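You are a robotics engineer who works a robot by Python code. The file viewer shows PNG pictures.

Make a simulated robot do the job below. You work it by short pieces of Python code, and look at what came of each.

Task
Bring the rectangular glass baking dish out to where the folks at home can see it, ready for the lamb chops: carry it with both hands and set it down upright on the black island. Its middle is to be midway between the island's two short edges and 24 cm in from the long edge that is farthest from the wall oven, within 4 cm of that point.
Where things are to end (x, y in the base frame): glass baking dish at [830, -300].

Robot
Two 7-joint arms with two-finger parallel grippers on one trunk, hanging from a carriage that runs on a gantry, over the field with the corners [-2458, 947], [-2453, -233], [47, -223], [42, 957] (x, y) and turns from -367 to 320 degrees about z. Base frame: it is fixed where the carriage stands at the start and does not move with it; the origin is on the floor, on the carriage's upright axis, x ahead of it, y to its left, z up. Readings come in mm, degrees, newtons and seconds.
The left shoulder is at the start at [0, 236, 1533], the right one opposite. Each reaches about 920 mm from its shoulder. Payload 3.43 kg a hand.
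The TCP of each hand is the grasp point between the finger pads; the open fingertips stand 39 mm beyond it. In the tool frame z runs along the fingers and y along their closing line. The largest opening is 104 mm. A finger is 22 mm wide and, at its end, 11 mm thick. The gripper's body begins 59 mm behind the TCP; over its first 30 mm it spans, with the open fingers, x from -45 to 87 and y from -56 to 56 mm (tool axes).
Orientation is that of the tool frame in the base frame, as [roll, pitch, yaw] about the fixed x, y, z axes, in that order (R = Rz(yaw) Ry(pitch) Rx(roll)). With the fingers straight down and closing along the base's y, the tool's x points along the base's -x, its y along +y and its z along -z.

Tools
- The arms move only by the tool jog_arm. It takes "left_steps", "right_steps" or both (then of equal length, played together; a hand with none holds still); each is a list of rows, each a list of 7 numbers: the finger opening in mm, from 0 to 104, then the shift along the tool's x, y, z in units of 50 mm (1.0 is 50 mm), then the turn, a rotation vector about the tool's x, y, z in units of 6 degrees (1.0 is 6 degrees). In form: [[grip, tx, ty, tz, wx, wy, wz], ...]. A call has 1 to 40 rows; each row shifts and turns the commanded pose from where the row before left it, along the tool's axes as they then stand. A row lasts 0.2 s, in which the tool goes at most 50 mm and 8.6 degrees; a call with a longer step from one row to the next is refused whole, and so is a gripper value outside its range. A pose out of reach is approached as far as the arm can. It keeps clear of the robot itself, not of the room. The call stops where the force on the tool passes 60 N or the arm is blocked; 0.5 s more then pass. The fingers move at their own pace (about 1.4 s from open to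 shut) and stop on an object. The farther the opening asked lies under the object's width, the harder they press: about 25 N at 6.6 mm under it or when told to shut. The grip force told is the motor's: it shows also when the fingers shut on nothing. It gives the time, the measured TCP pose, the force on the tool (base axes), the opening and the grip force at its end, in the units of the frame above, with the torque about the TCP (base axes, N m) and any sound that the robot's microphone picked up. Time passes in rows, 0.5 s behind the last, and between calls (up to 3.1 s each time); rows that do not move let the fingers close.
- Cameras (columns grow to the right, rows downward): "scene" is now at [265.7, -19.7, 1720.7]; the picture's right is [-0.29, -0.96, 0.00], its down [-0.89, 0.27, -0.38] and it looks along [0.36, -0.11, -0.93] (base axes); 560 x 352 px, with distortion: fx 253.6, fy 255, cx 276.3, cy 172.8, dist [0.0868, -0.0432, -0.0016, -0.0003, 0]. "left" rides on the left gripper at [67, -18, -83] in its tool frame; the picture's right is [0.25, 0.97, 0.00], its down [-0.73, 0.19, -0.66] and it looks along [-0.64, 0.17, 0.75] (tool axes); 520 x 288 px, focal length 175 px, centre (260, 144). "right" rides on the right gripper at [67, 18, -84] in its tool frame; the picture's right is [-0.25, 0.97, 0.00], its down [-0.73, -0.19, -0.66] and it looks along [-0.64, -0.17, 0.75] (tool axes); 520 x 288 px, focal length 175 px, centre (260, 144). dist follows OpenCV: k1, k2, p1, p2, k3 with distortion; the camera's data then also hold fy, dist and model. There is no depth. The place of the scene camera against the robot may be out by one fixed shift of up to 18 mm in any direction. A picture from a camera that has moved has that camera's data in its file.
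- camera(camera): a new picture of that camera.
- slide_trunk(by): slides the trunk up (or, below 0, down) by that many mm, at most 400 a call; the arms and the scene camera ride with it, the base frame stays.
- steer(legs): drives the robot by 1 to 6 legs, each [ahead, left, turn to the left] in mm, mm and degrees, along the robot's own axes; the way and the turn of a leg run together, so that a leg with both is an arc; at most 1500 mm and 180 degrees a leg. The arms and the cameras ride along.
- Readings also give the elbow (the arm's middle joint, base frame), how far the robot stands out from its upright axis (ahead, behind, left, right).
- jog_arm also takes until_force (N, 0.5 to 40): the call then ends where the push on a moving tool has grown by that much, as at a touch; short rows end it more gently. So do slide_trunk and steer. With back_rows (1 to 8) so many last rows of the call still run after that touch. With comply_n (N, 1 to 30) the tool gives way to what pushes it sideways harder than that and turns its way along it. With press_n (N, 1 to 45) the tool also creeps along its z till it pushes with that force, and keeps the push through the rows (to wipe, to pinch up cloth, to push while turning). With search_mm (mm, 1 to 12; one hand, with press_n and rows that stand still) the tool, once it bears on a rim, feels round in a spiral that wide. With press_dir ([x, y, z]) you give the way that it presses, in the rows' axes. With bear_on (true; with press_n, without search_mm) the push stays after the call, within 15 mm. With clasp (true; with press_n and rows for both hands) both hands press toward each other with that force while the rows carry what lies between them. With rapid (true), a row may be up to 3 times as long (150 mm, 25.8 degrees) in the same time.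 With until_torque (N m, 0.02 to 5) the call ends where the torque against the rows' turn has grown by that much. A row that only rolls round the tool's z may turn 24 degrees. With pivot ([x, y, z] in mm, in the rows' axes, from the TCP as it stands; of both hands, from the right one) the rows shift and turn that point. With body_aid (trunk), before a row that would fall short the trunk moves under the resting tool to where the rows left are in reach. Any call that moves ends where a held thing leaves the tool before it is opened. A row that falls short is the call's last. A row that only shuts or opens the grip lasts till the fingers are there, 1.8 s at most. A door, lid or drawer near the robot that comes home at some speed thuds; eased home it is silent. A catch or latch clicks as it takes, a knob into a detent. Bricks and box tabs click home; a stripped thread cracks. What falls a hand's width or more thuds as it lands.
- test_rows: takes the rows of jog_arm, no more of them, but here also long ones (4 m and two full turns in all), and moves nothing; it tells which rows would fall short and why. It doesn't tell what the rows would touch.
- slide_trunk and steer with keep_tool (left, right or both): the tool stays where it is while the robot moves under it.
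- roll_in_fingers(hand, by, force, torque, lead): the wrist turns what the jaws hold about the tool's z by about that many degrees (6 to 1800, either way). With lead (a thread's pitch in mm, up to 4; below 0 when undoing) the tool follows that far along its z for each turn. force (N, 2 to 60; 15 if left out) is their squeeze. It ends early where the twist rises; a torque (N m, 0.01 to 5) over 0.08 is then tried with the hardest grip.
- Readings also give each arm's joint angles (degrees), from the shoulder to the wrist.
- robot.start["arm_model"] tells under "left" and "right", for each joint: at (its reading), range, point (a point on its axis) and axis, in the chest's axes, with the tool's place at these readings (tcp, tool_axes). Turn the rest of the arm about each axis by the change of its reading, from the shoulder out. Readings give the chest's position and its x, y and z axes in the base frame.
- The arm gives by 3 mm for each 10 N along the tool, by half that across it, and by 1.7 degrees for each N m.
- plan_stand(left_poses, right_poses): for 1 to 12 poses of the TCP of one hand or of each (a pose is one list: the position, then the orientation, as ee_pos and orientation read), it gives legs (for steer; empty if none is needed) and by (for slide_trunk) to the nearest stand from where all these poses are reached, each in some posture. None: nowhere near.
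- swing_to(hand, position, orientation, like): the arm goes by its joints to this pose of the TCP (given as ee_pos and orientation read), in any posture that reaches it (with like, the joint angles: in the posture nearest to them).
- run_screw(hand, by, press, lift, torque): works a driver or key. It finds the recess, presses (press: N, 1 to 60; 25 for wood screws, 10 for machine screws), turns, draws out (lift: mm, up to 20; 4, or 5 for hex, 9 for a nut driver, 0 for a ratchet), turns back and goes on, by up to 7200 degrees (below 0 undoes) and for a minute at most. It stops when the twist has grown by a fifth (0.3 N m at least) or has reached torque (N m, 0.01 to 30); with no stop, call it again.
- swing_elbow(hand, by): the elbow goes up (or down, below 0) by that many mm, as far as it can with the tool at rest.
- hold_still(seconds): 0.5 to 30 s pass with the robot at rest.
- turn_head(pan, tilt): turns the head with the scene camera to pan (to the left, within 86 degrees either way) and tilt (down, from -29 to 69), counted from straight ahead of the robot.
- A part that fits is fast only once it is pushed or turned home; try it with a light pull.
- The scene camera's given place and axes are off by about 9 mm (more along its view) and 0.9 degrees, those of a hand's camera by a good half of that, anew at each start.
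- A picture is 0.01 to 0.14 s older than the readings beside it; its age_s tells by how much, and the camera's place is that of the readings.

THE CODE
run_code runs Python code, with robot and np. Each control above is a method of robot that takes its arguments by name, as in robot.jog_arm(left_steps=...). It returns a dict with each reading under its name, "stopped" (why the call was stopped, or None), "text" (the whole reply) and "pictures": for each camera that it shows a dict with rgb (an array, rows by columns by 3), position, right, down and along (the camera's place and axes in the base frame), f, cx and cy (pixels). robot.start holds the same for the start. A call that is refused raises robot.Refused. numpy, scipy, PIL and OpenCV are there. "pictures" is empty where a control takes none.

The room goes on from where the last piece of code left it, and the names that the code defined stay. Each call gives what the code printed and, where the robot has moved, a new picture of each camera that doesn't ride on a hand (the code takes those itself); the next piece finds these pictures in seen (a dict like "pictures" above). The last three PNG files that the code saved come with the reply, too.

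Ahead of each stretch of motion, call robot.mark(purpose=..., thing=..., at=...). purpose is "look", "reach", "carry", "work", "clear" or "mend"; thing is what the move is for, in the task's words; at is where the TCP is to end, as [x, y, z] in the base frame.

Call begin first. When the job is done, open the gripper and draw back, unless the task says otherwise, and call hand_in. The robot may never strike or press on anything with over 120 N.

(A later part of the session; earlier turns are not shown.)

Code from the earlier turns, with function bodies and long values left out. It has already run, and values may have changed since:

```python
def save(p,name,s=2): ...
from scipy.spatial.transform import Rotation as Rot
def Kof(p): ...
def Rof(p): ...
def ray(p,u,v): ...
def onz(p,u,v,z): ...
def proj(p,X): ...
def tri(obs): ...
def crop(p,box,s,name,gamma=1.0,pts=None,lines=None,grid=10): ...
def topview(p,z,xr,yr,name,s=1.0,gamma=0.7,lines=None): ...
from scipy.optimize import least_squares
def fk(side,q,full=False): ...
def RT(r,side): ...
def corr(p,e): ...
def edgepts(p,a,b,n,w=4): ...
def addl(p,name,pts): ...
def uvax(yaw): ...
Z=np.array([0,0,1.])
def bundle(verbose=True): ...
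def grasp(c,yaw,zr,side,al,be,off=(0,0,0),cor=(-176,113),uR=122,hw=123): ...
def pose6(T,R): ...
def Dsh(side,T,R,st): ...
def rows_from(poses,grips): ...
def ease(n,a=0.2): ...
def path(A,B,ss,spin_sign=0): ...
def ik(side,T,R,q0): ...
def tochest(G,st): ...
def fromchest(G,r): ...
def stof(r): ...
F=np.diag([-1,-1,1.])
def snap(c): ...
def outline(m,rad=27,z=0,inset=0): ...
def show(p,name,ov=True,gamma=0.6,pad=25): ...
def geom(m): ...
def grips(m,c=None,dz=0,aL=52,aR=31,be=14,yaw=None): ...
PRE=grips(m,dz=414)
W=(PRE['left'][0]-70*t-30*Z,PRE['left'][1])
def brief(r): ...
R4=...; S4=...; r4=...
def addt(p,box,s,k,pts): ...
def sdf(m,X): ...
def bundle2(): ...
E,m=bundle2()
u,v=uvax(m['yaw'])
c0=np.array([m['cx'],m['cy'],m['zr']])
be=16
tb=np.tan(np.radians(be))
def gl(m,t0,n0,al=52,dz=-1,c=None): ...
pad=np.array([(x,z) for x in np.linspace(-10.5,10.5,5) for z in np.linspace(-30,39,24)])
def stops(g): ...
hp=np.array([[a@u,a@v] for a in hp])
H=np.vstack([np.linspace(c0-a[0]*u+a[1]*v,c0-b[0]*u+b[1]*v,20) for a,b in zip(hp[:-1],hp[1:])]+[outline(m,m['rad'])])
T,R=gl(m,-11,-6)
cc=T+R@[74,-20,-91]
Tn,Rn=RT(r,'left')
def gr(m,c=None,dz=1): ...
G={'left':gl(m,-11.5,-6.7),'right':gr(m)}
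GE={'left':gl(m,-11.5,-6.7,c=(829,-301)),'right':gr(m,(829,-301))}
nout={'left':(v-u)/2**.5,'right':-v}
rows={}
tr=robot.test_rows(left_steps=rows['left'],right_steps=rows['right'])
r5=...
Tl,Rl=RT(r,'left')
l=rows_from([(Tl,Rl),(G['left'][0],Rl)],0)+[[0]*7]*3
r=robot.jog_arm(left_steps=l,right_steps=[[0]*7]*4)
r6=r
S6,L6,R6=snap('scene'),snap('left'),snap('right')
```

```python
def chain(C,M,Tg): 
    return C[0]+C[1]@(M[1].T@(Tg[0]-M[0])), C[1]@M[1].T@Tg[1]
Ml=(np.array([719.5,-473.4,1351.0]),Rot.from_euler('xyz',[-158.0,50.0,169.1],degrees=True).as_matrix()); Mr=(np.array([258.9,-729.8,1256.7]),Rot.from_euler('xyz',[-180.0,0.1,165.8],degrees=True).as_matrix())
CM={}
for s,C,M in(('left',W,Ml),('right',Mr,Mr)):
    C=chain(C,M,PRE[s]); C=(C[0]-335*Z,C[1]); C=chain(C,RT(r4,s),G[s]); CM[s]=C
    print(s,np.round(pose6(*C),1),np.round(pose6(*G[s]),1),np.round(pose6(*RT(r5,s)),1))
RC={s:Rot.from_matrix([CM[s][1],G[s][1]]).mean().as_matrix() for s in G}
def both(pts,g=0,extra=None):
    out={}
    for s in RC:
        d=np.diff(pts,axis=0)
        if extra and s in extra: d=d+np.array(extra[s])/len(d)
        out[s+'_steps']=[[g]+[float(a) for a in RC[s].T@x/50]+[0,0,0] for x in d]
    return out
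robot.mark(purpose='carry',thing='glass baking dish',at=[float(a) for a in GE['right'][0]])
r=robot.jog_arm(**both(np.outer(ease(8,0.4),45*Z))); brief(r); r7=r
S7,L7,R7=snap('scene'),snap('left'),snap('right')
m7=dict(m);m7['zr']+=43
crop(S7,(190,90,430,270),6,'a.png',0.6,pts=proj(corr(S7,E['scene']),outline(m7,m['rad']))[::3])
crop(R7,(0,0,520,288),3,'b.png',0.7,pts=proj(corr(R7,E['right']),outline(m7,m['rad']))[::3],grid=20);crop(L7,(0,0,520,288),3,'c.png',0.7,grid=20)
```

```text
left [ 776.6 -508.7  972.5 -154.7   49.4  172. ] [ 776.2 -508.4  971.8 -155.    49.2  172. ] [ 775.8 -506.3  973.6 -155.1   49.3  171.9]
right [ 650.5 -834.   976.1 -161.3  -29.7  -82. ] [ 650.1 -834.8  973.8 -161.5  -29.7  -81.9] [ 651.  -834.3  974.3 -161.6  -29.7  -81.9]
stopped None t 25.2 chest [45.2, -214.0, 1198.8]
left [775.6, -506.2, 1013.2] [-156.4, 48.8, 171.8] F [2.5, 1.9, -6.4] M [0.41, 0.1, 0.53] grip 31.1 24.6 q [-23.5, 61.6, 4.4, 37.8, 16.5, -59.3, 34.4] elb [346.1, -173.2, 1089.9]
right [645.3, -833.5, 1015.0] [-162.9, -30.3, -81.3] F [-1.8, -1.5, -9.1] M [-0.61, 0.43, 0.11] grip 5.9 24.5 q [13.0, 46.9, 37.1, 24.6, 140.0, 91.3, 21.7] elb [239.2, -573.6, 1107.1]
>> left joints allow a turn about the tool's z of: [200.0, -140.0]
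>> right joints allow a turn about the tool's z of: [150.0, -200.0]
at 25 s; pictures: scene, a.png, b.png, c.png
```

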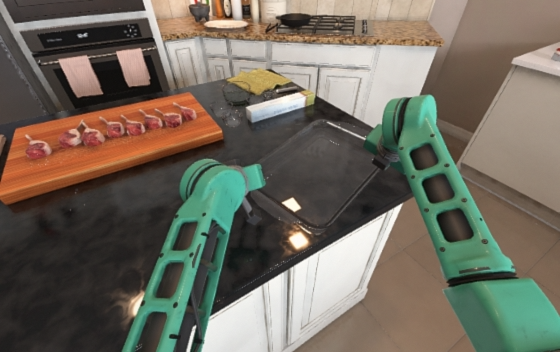

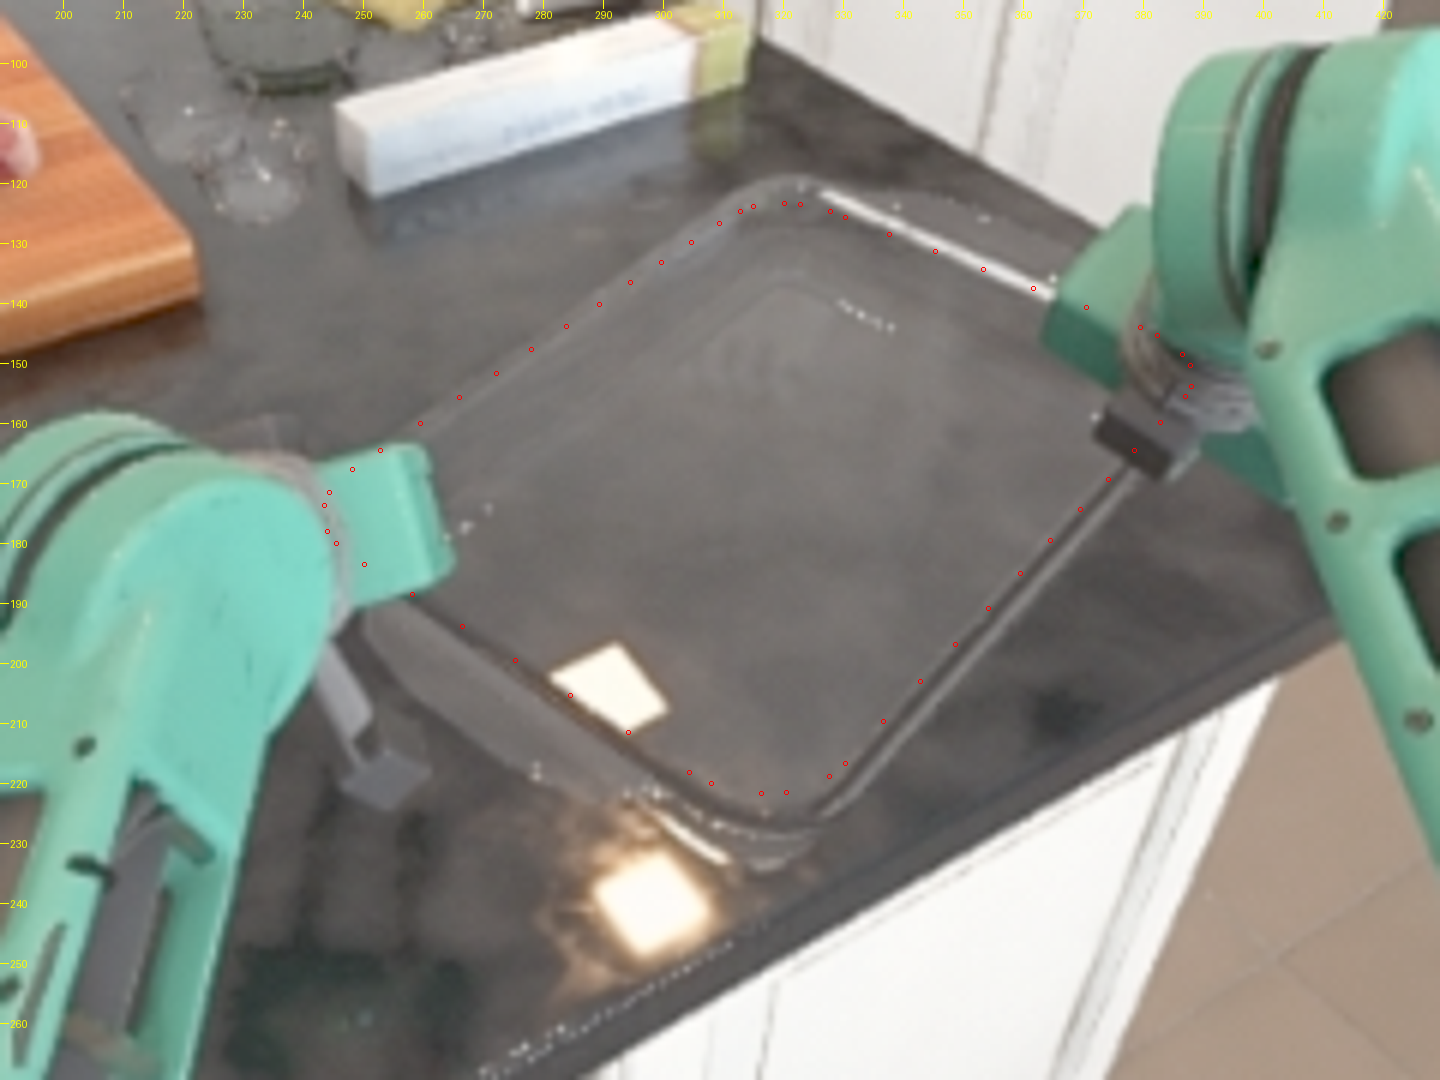

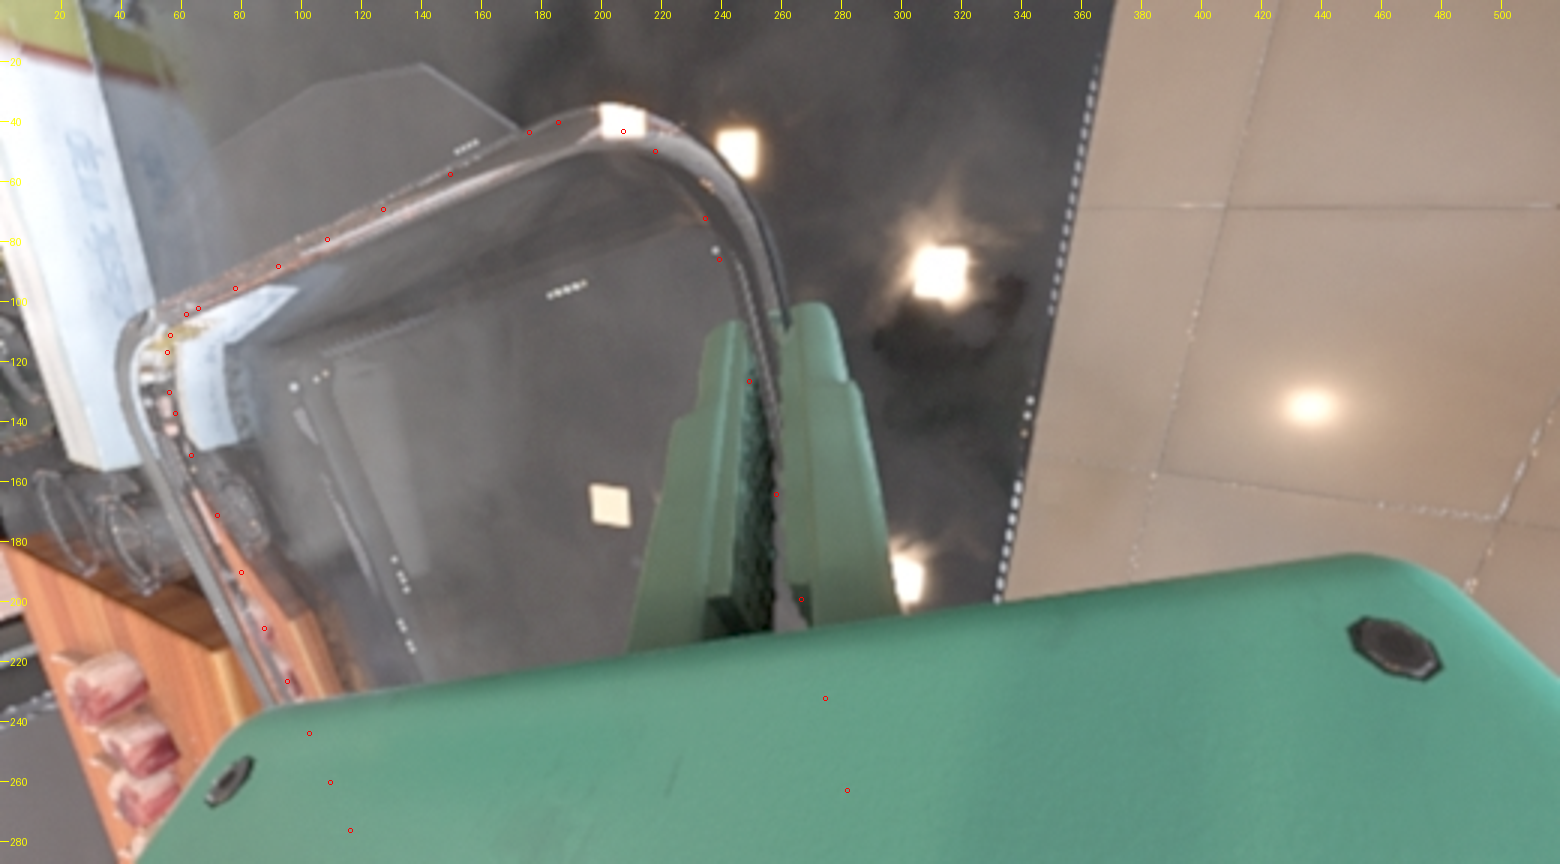

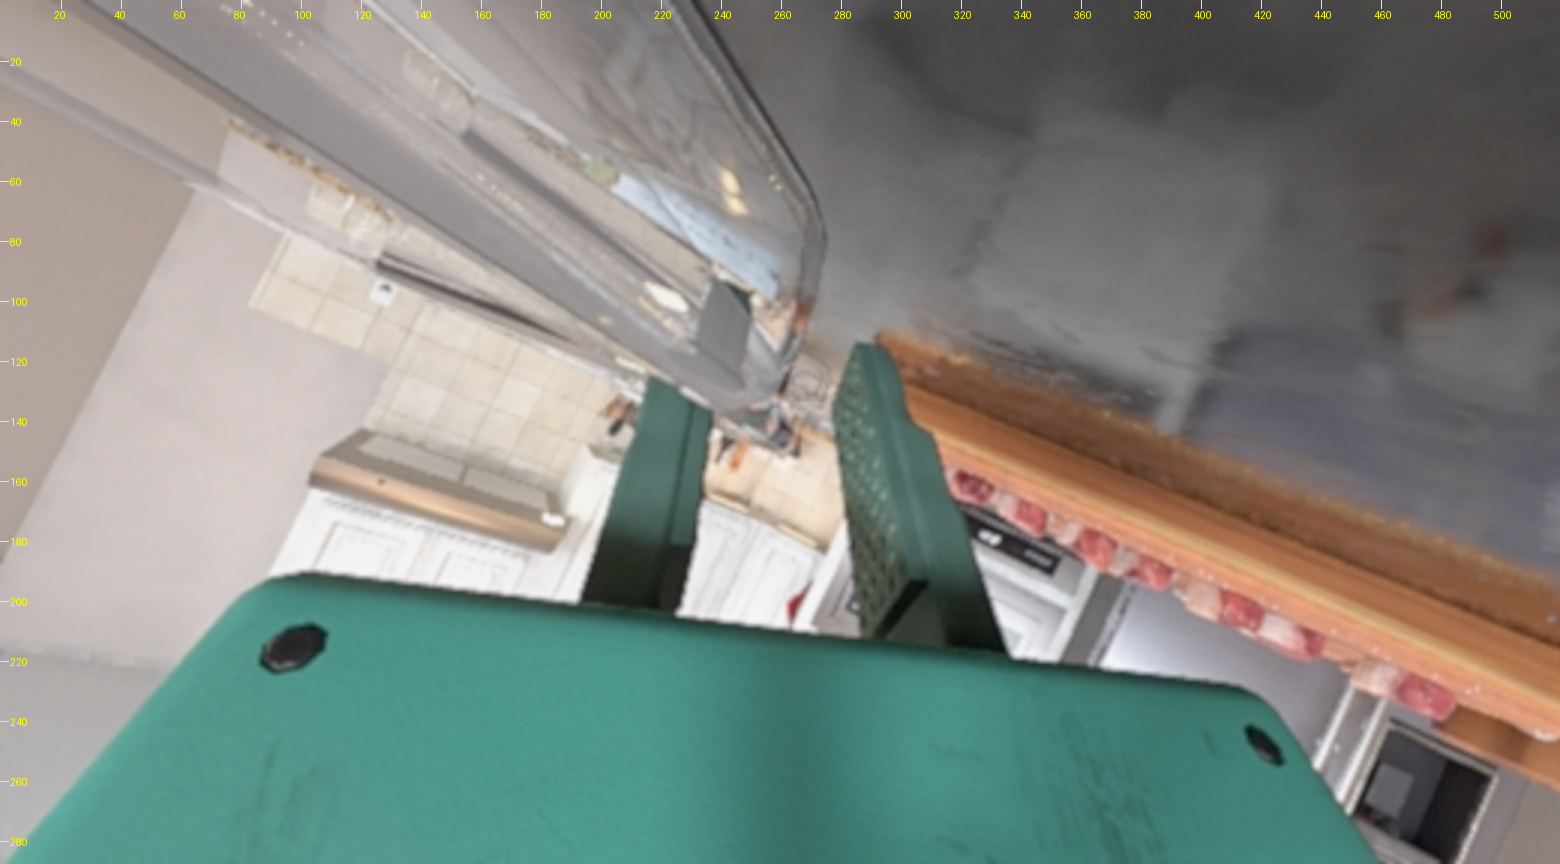

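```python
ss=ease(22,0.3); D=np.array([96,394,0.])
pts=np.outer(ss,D)+np.outer(12*np.sin(np.pi*ss),Z)
kw=both(pts); tr=robot.test_rows(**kw); print(tr['text'])
def look(r,tag=''):
    Sx,Lx,Rx=snap('scene'),snap('left'),snap('right')
    dd=np.mean([RT(r,s)[0]-RT(r6,s)[0] for s in RC],0); mx=dict(m); mx['cx']+=dd[0];mx['cy']+=dd[1];mx['zr']+=dd[2]; print('dish approx',mx['cx'],mx['cy'],mx['zr'])
    crop(Sx,(0,90,300,320),5,'a.png',0.6,pts=proj(corr(Sx,E['scene']),outline(mx,m['rad']))[::3],grid=20)
    crop(Rx,(0,0,520,288),3,'b.png',0.7,pts=proj(corr(Rx,E['right']),outline(mx,m['rad']))[::3],grid=20);crop(Lx,(0,0,520,288),3,'c.png',0.7,grid=20)
    return Sx,Lx,Rx,mx
if 'every row' in tr['text']:
    r=robot.jog_arm(**kw); brief(r); r8=r
    print('hand offset now/at lift',RT(r,'left')[0]-RT(r,'right')[0],RT(r7,'left')[0]-RT(r7,'right')[0])
    S8,L8,R8,m8=look(r)
```

```text
every row is in reach
stopped None t 30.0 chest [44.4, -214.5, 1199.5]
left [873.1, -112.5, 1013.7] [-156.7, 48.8, 171.6] F [3.9, 3.8, -6.1] M [0.55, 0.09, 0.59] grip 29.7 24.3 q [12.2, 46.1, 12.3, 54.2, 53.5, -81.3, 6.6] elb [377.2, 5.6, 1031.5]
right [742.6, -441.2, 1014.3] [-162.8, -30.3, -81.1] F [-3.5, -3.1, -8.3] M [-0.47, 0.35, 0.08] grip 5.3 23.6 q [-22.1, 62.0, 24.1, 16.1, 120.6, 99.7, 52.4] elb [294.5, -400.8, 1150.8]
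>> left joints allow a turn about the tool's z of: [170.0, -170.0]
>> right joints allow a turn about the tool's z of: [120.0, -230.0]
hand offset now/at lift [130.5 328.7  -0.6] [130.3 327.3  -1.8]
dish approx 826.8763887616992 -302.16916634951394 1013.9436743842894
at 30 s; pictures: scene, a.png, b.png, c.png
```

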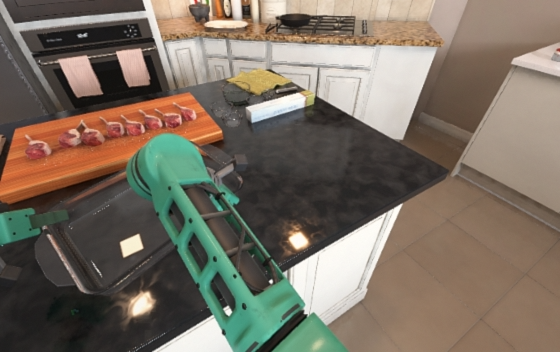

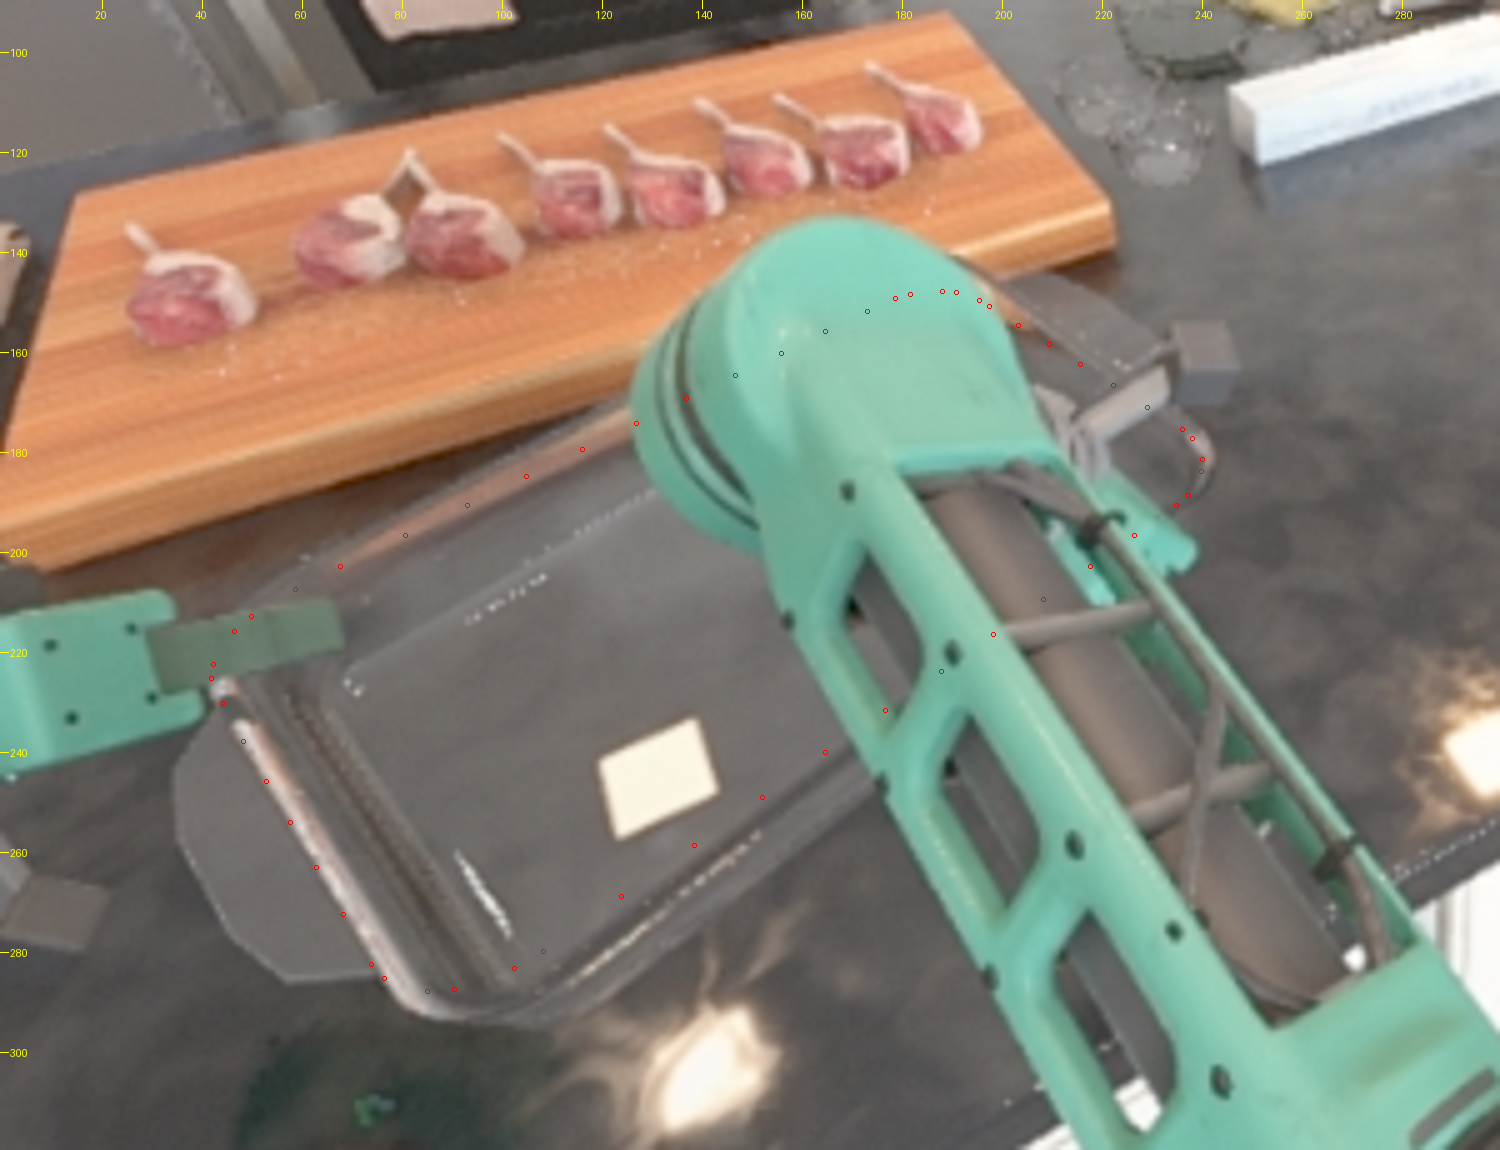

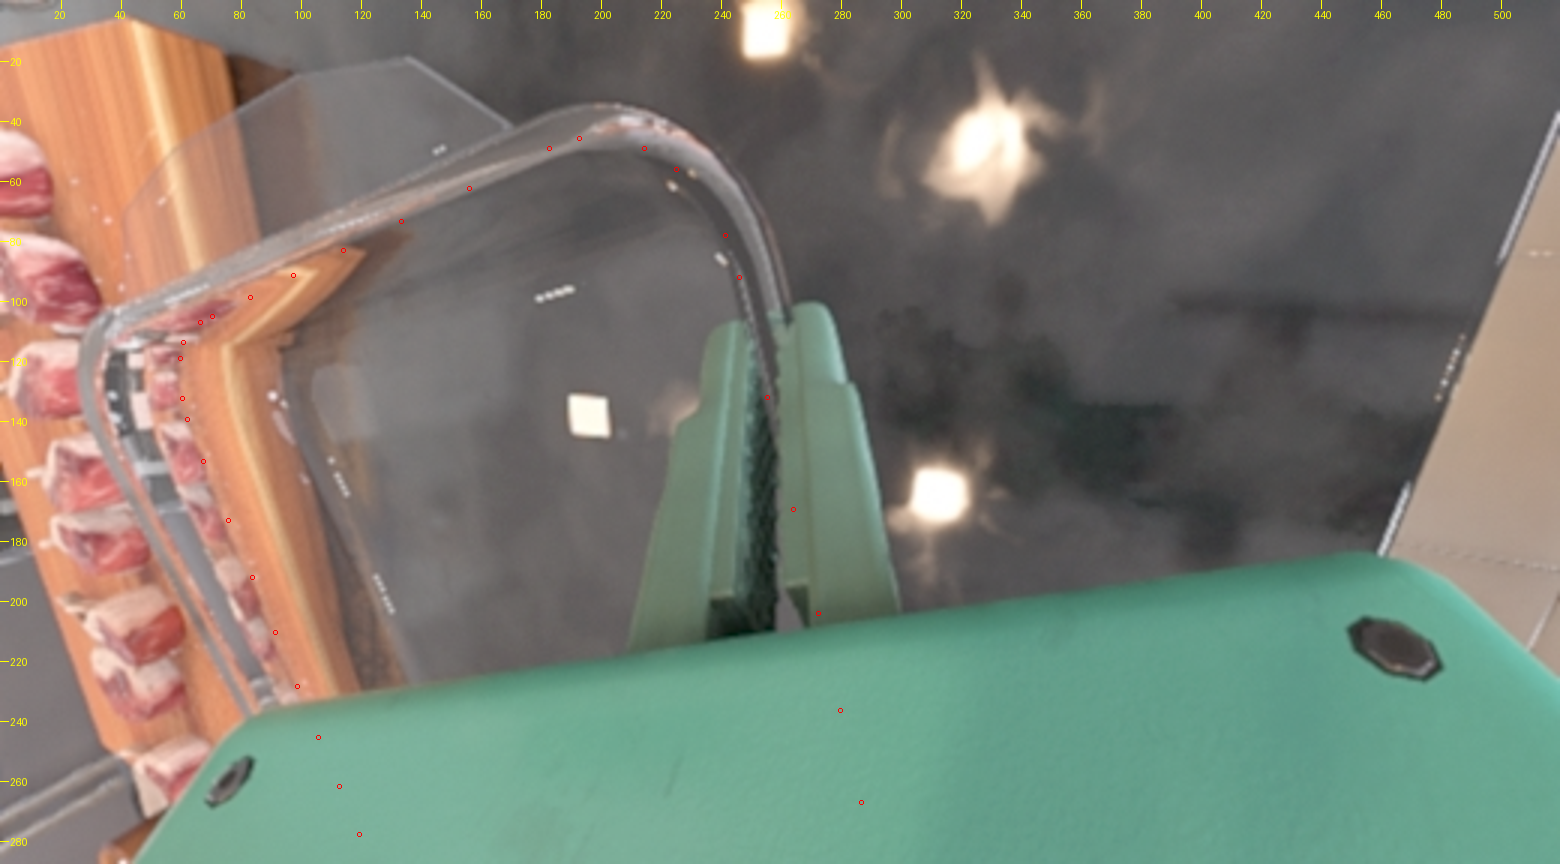

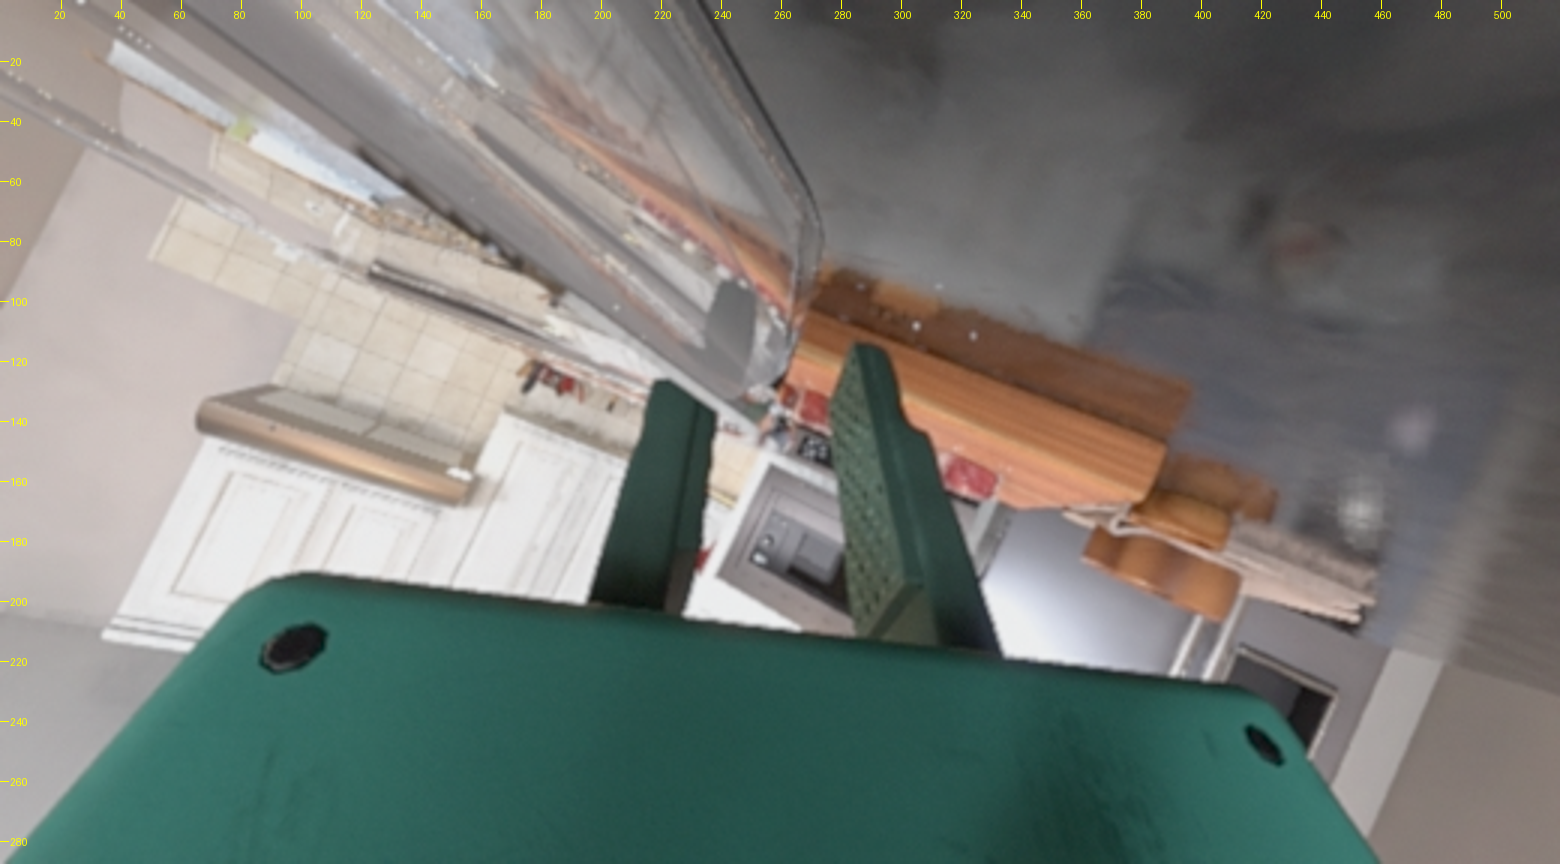

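```python
def fitdish(obs,c,free=True):
    m0=dict(m); m0.update(cx=0,cy=0,zr=0)
    def f(x):
        Rd=Rot.from_rotvec(np.radians(x[3:])).as_matrix(); out=[]
        for p,k,uv in obs:
            q=corr(p,E[p['cam']]); o=Rd.T@(q['position']-x[:3]); d=Rd.T@ray(q,*uv); X=o-d*o[2]/d[2]; s,n=sdf(m0,X); dd=X-o
            out.append((s*abs(dd[2])/np.hypot(dd[2],dd@n)-k*m['rho'])/np.hypot(.7,np.linalg.norm(dd)/q['f']))
        return np.r_[out,[] if free else x[3:5]*50]
    so=least_squares(f,np.r_[c,0,0,0],loss='soft_l1'); print(so.x.round(1),so.fun.round(1)); return so.x
def mk(p,box,s,k,pts): return [(p,k,np.array([box[0]+x/s-.5,box[1]+y/s-.5])) for x,y in pts]
x8=fitdish(mk(S8,(0,90),5,0,[(240,725),(300,840),(405,995),(455,1016),(590,972),(750,842),(1208,458),(1030,302),(590,420),(305,560)])+mk(R8,(0,0),3,1,[(600,103),(715,152),(780,270),(80,360),(100,315),(160,575),(245,712)]),[827,-302,1014])
ax=RT(r,'left')[0]-RT(r,'right')[0]; ax/=np.linalg.norm(ax); print('tilt about grip line',x8[3:]@ax)
ang=np.radians(4.5); n=14; ss=ease(n,0.35); sa=np.minimum(1,ss/0.7)
rows={}
for s in RC:
    T0=RT(r,s)[0]; ex=(-1.5*ax if s=='left' else 0*ax)
    ps=[(T0+(np.array([0,1,-42.])+ex)*a,Rot.from_rotvec(ax*ang*b).as_matrix()@RC[s]) for a,b in zip(ss,sa)]
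    rows[s]=rows_from(ps,0); print(s,[round(Dsh(s,*g,stof(r))) for g in ps])
print(robot.test_rows(left_steps=rows['left'],right_steps=rows['right'])['text'])
```

```text
[ 8.2210e+02 -3.0500e+02  1.0182e+03 -6.0000e-01 -6.5000e+00 -0.0000e+00] [-0.2  0.8  0.1 -0.2  0.9 -0.2 -0.6  1.2  0.2  0.9  0.3 -0.1  0.  -0.3
  0.   0.4 -1.1]
tilt about grip line -6.232288436641921
left [641, 641, 642, 643, 644, 645, 647, 649, 651, 652, 653, 653, 653, 654, 654]
right [680, 680, 681, 682, 683, 685, 687, 689, 691, 693, 693, 694, 694, 694, 694]
every row is in reach
at 30 s; pictures: scene
```

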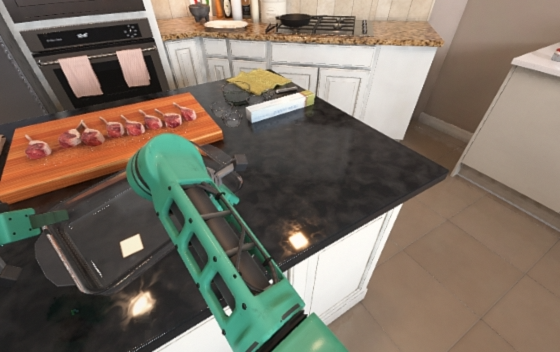

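```python
ang=np.radians(5.0); n=16; ss=ease(n,0.35); sa=np.minimum(1,ss/0.75)
rows={}
for s in RC:
    T0=RT(r,s)[0]; ex=(-1.5*ax if s=='left' else 0*ax)
    rows[s]=rows_from([(T0+(np.array([0,1.5,-45.])+ex)*a,Rot.from_rotvec(ax*ang*b).as_matrix()@RC[s]) for a,b in zip(ss,sa)],0)
tr=robot.test_rows(left_steps=rows['left'],right_steps=rows['right']); print(tr['text'])
if 'every row' in tr['text']:
    r=robot.jog_arm(left_steps=rows['left'],right_steps=rows['right'],until_force=11); brief(r); r9=r
    S9,L9,R9,m9=look(r)
```

```text
every row is in reach
stopped None t 33.5 chest [45.8, -215.4, 1199.6]
left [873.6, -111.2, 971.8] [-157.9, 43.1, 170.9] F [4.7, 4.0, -1.9] M [0.68, 0.8, 0.52] grip 29.7 25.0 q [12.0, 48.0, 11.0, 48.6, 52.4, -82.2, 7.0] elb [382.2, 4.2, 1040.7]
right [742.9, -441.6, 975.7] [-167.8, -27.2, -78.6] F [-3.9, -5.5, -0.6] M [-0.11, 0.72, 0.18] grip 5.8 23.9 q [-21.4, 69.8, 11.7, 15.1, 124.2, 98.4, 53.1] elb [302.2, -407.6, 1158.9]
>> left joints allow a turn about the tool's z of: [170.0, -170.0]
>> right joints allow a turn about the tool's z of: [120.0, -230.0]
dish approx 827.2763887616991 -301.71916634951396 973.6936743842894
at 34 s; pictures: scene, a.png, b.png, c.png
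```

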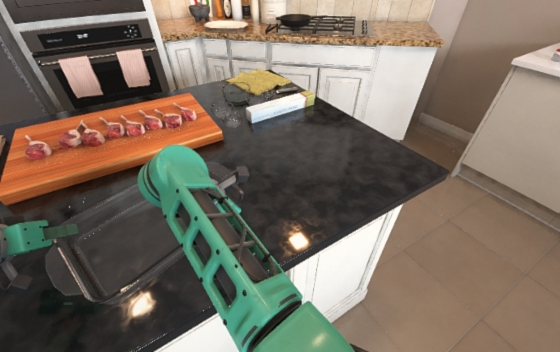

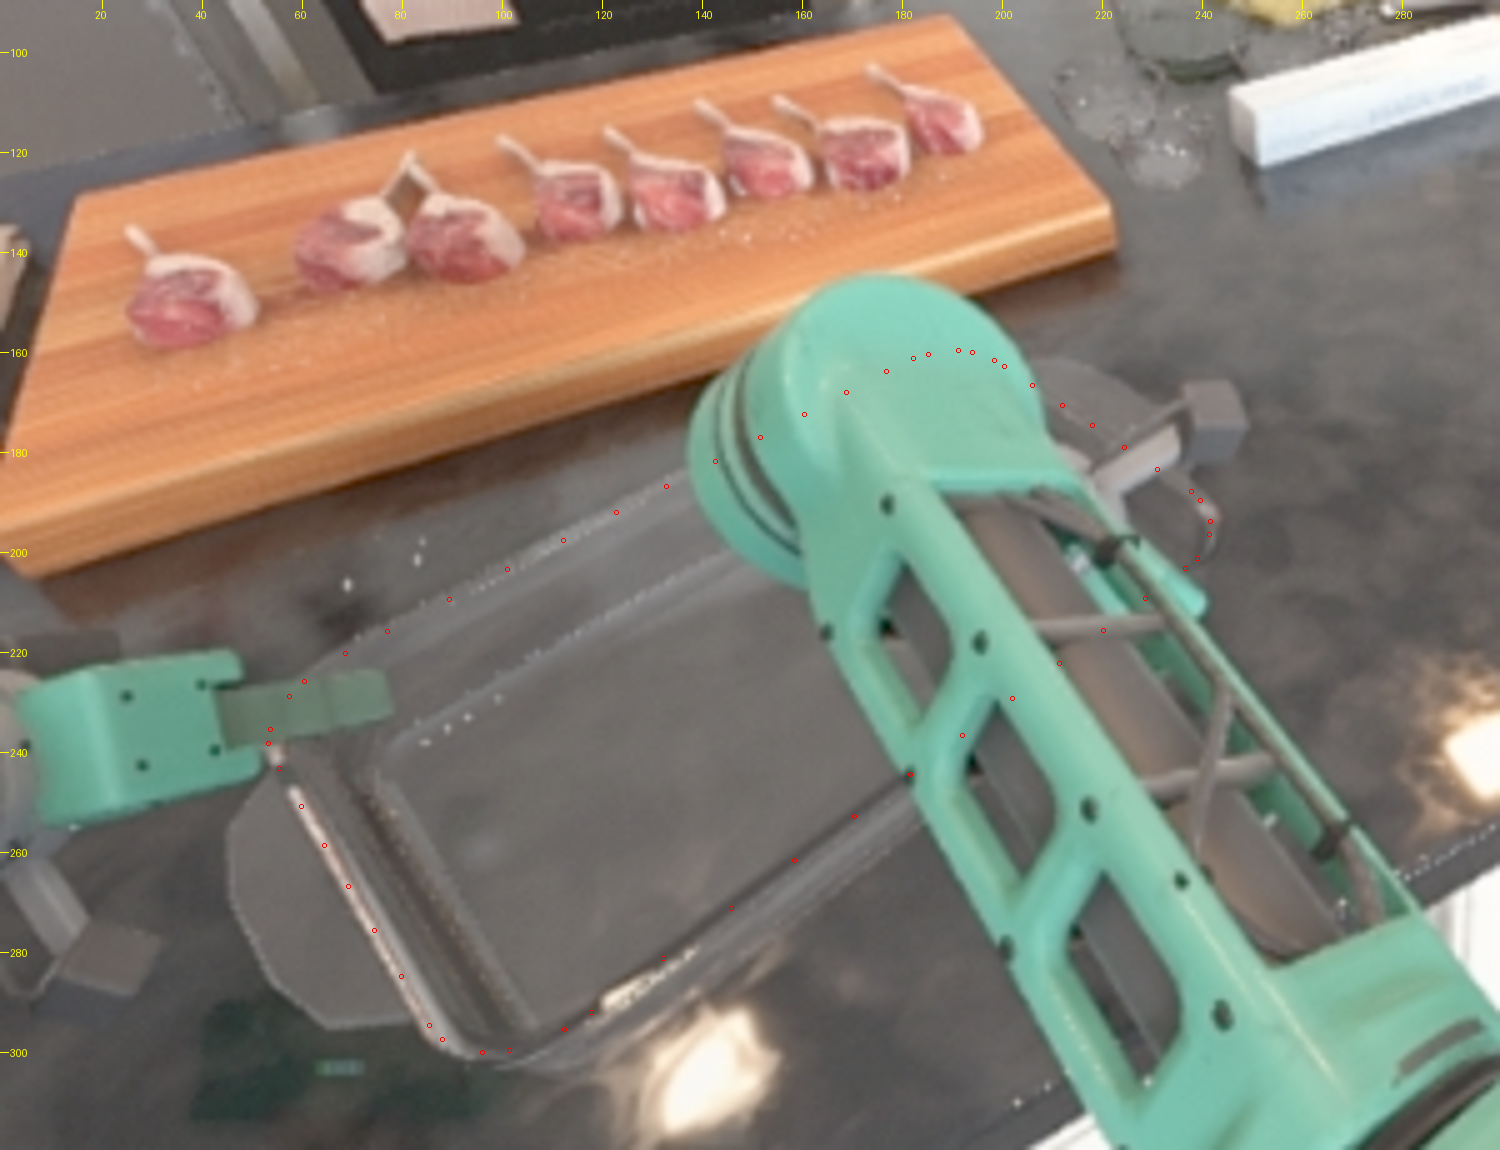

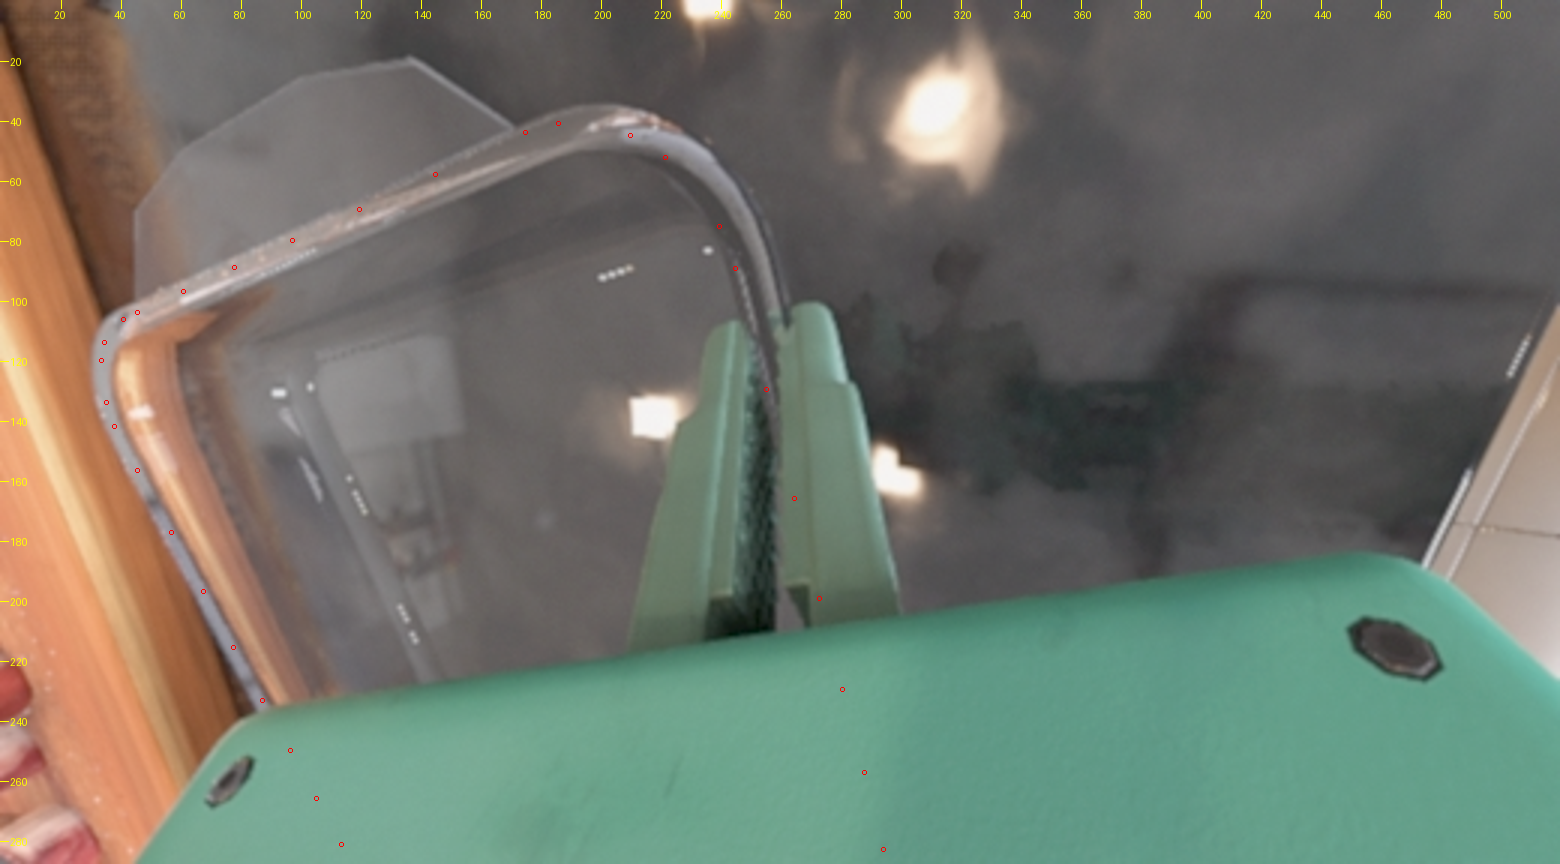

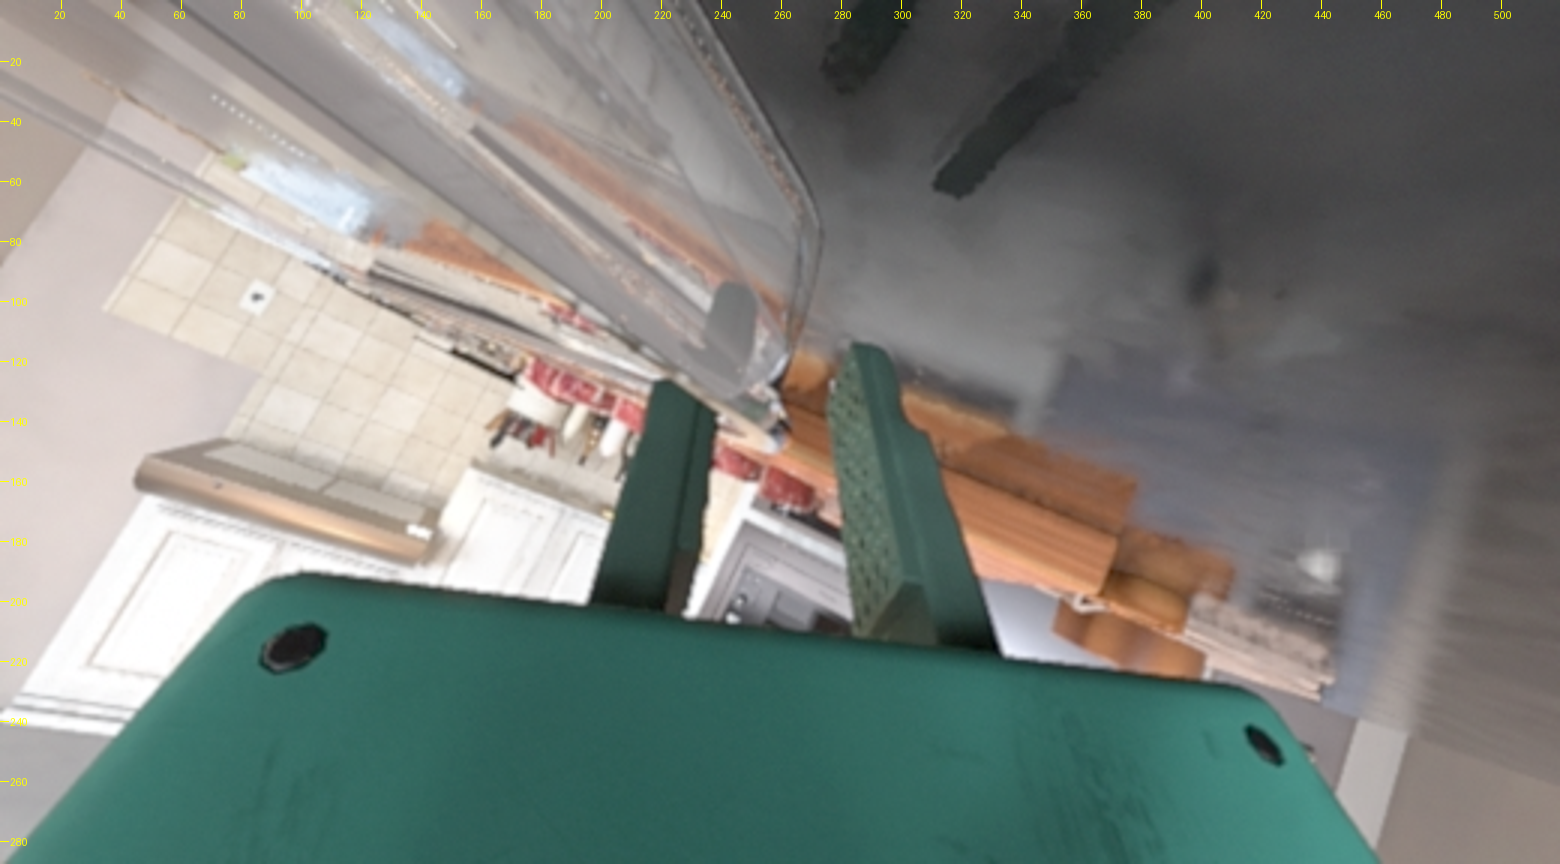

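```python
robot.mark(purpose='clear',thing='glass baking dish',at=[600,-620,1125])
r=robot.jog_arm(left_steps=[[58,0,0,0,0,0,0]],right_steps=[[42,0,0,0,0,0,0]]); brief(r)
rows={}
for s,end,g in(('left',np.array([-150,70,150.]),58),('right',np.array([-143,-178,150.]),42)):
    T0,R0=RT(r,s); c1=70*Z+6*nout[s]; c2=135*Z+10*nout[s]
    ps=[(T0+3*(1-a)**2*a*c1+3*(1-a)*a*a*c2+a**3*end,R0) for a in ease(18,0.3)]
    rows[s]=rows_from(ps,[g if p[0][2]-T0[2]<75 else 104 for p in ps[1:]])
tr=robot.test_rows(left_steps=rows['left'],right_steps=rows['right']); print(tr['text'])
if 'every row' in tr['text'] and r['left_grip_width']>52 and r['right_grip_width']>36:
    r=robot.jog_arm(left_steps=rows['left'],right_steps=rows['right']); brief(r)
S10=snap('scene')
crop(S10,(0,90,300,320),5,'a.png',0.6,pts=proj(corr(S10,E['scene']),outline(m9,m['rad']))[::3],grid=20)
topview(corr(S10,E['scene']),m['zr'],(600,1060),(-580,-20),'b.png',2.5,0.55,lines=[([(790,-300),(870,-300)],'red'),([(830,-340),(830,-260)],'red')])
```

```text
stopped None t 34.7 chest [46.0, -215.3, 1199.6]
left [871.7, -114.8, 970.2] [-156.4, 44.3, 170.9] F [0.0, -1.0, -0.9] M [0.04, 0.01, -0.02] grip 58.0 0.0 q [12.2, 47.3, 10.8, 49.2, 54.1, -81.2, 5.0] elb [382.5, 1.6, 1035.0]
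right [744.3, -439.6, 975.0] [-166.1, -27.1, -79.6] F [0.8, -0.4, 1.2] M [-0.04, 0.0, -0.02] grip 41.9 0.0 q [-21.6, 68.5, 12.4, 16.2, 124.6, 97.5, 54.3] elb [304.7, -402.1, 1151.8]
>> left_mean force: [1.48, 1.54, -0.65]
>> right_mean force: [-1.47, -1.6, 0.15]
>> left joints allow a turn about the tool's z of: [170.0, -170.0]
>> right joints allow a turn about the tool's z of: [120.0, -230.0]
every row is in reach
stopped None t 38.8 chest [46.0, -215.3, 1199.6]
left [722.3, -46.2, 1119.3] [-156.5, 44.5, 170.9] F [-0.9, -0.4, 0.4] M [0.01, 0.02, -0.02] grip 103.9 0.0 q [19.6, 21.6, 39.5, 77.3, 75.4, -121.5, 34.8] elb [321.7, 33.6, 1003.7]
right [602.8, -615.9, 1125.4] [-166.2, -26.8, -79.5] F [0.6, -0.6, -1.2] M [0.03, 0.01, -0.04] grip 103.7 0.2 q [-4.9, 28.2, 68.0, 31.4, 112.8, 130.2, 10.8] elb [221.3, -481.4, 1109.3]
>> left joints allow a turn about the tool's z of: [210.0, -150.0]
>> right joints allow a turn about the tool's z of: [180.0, -190.0]
at 39 s; pictures: scene, a.png, b.png
```

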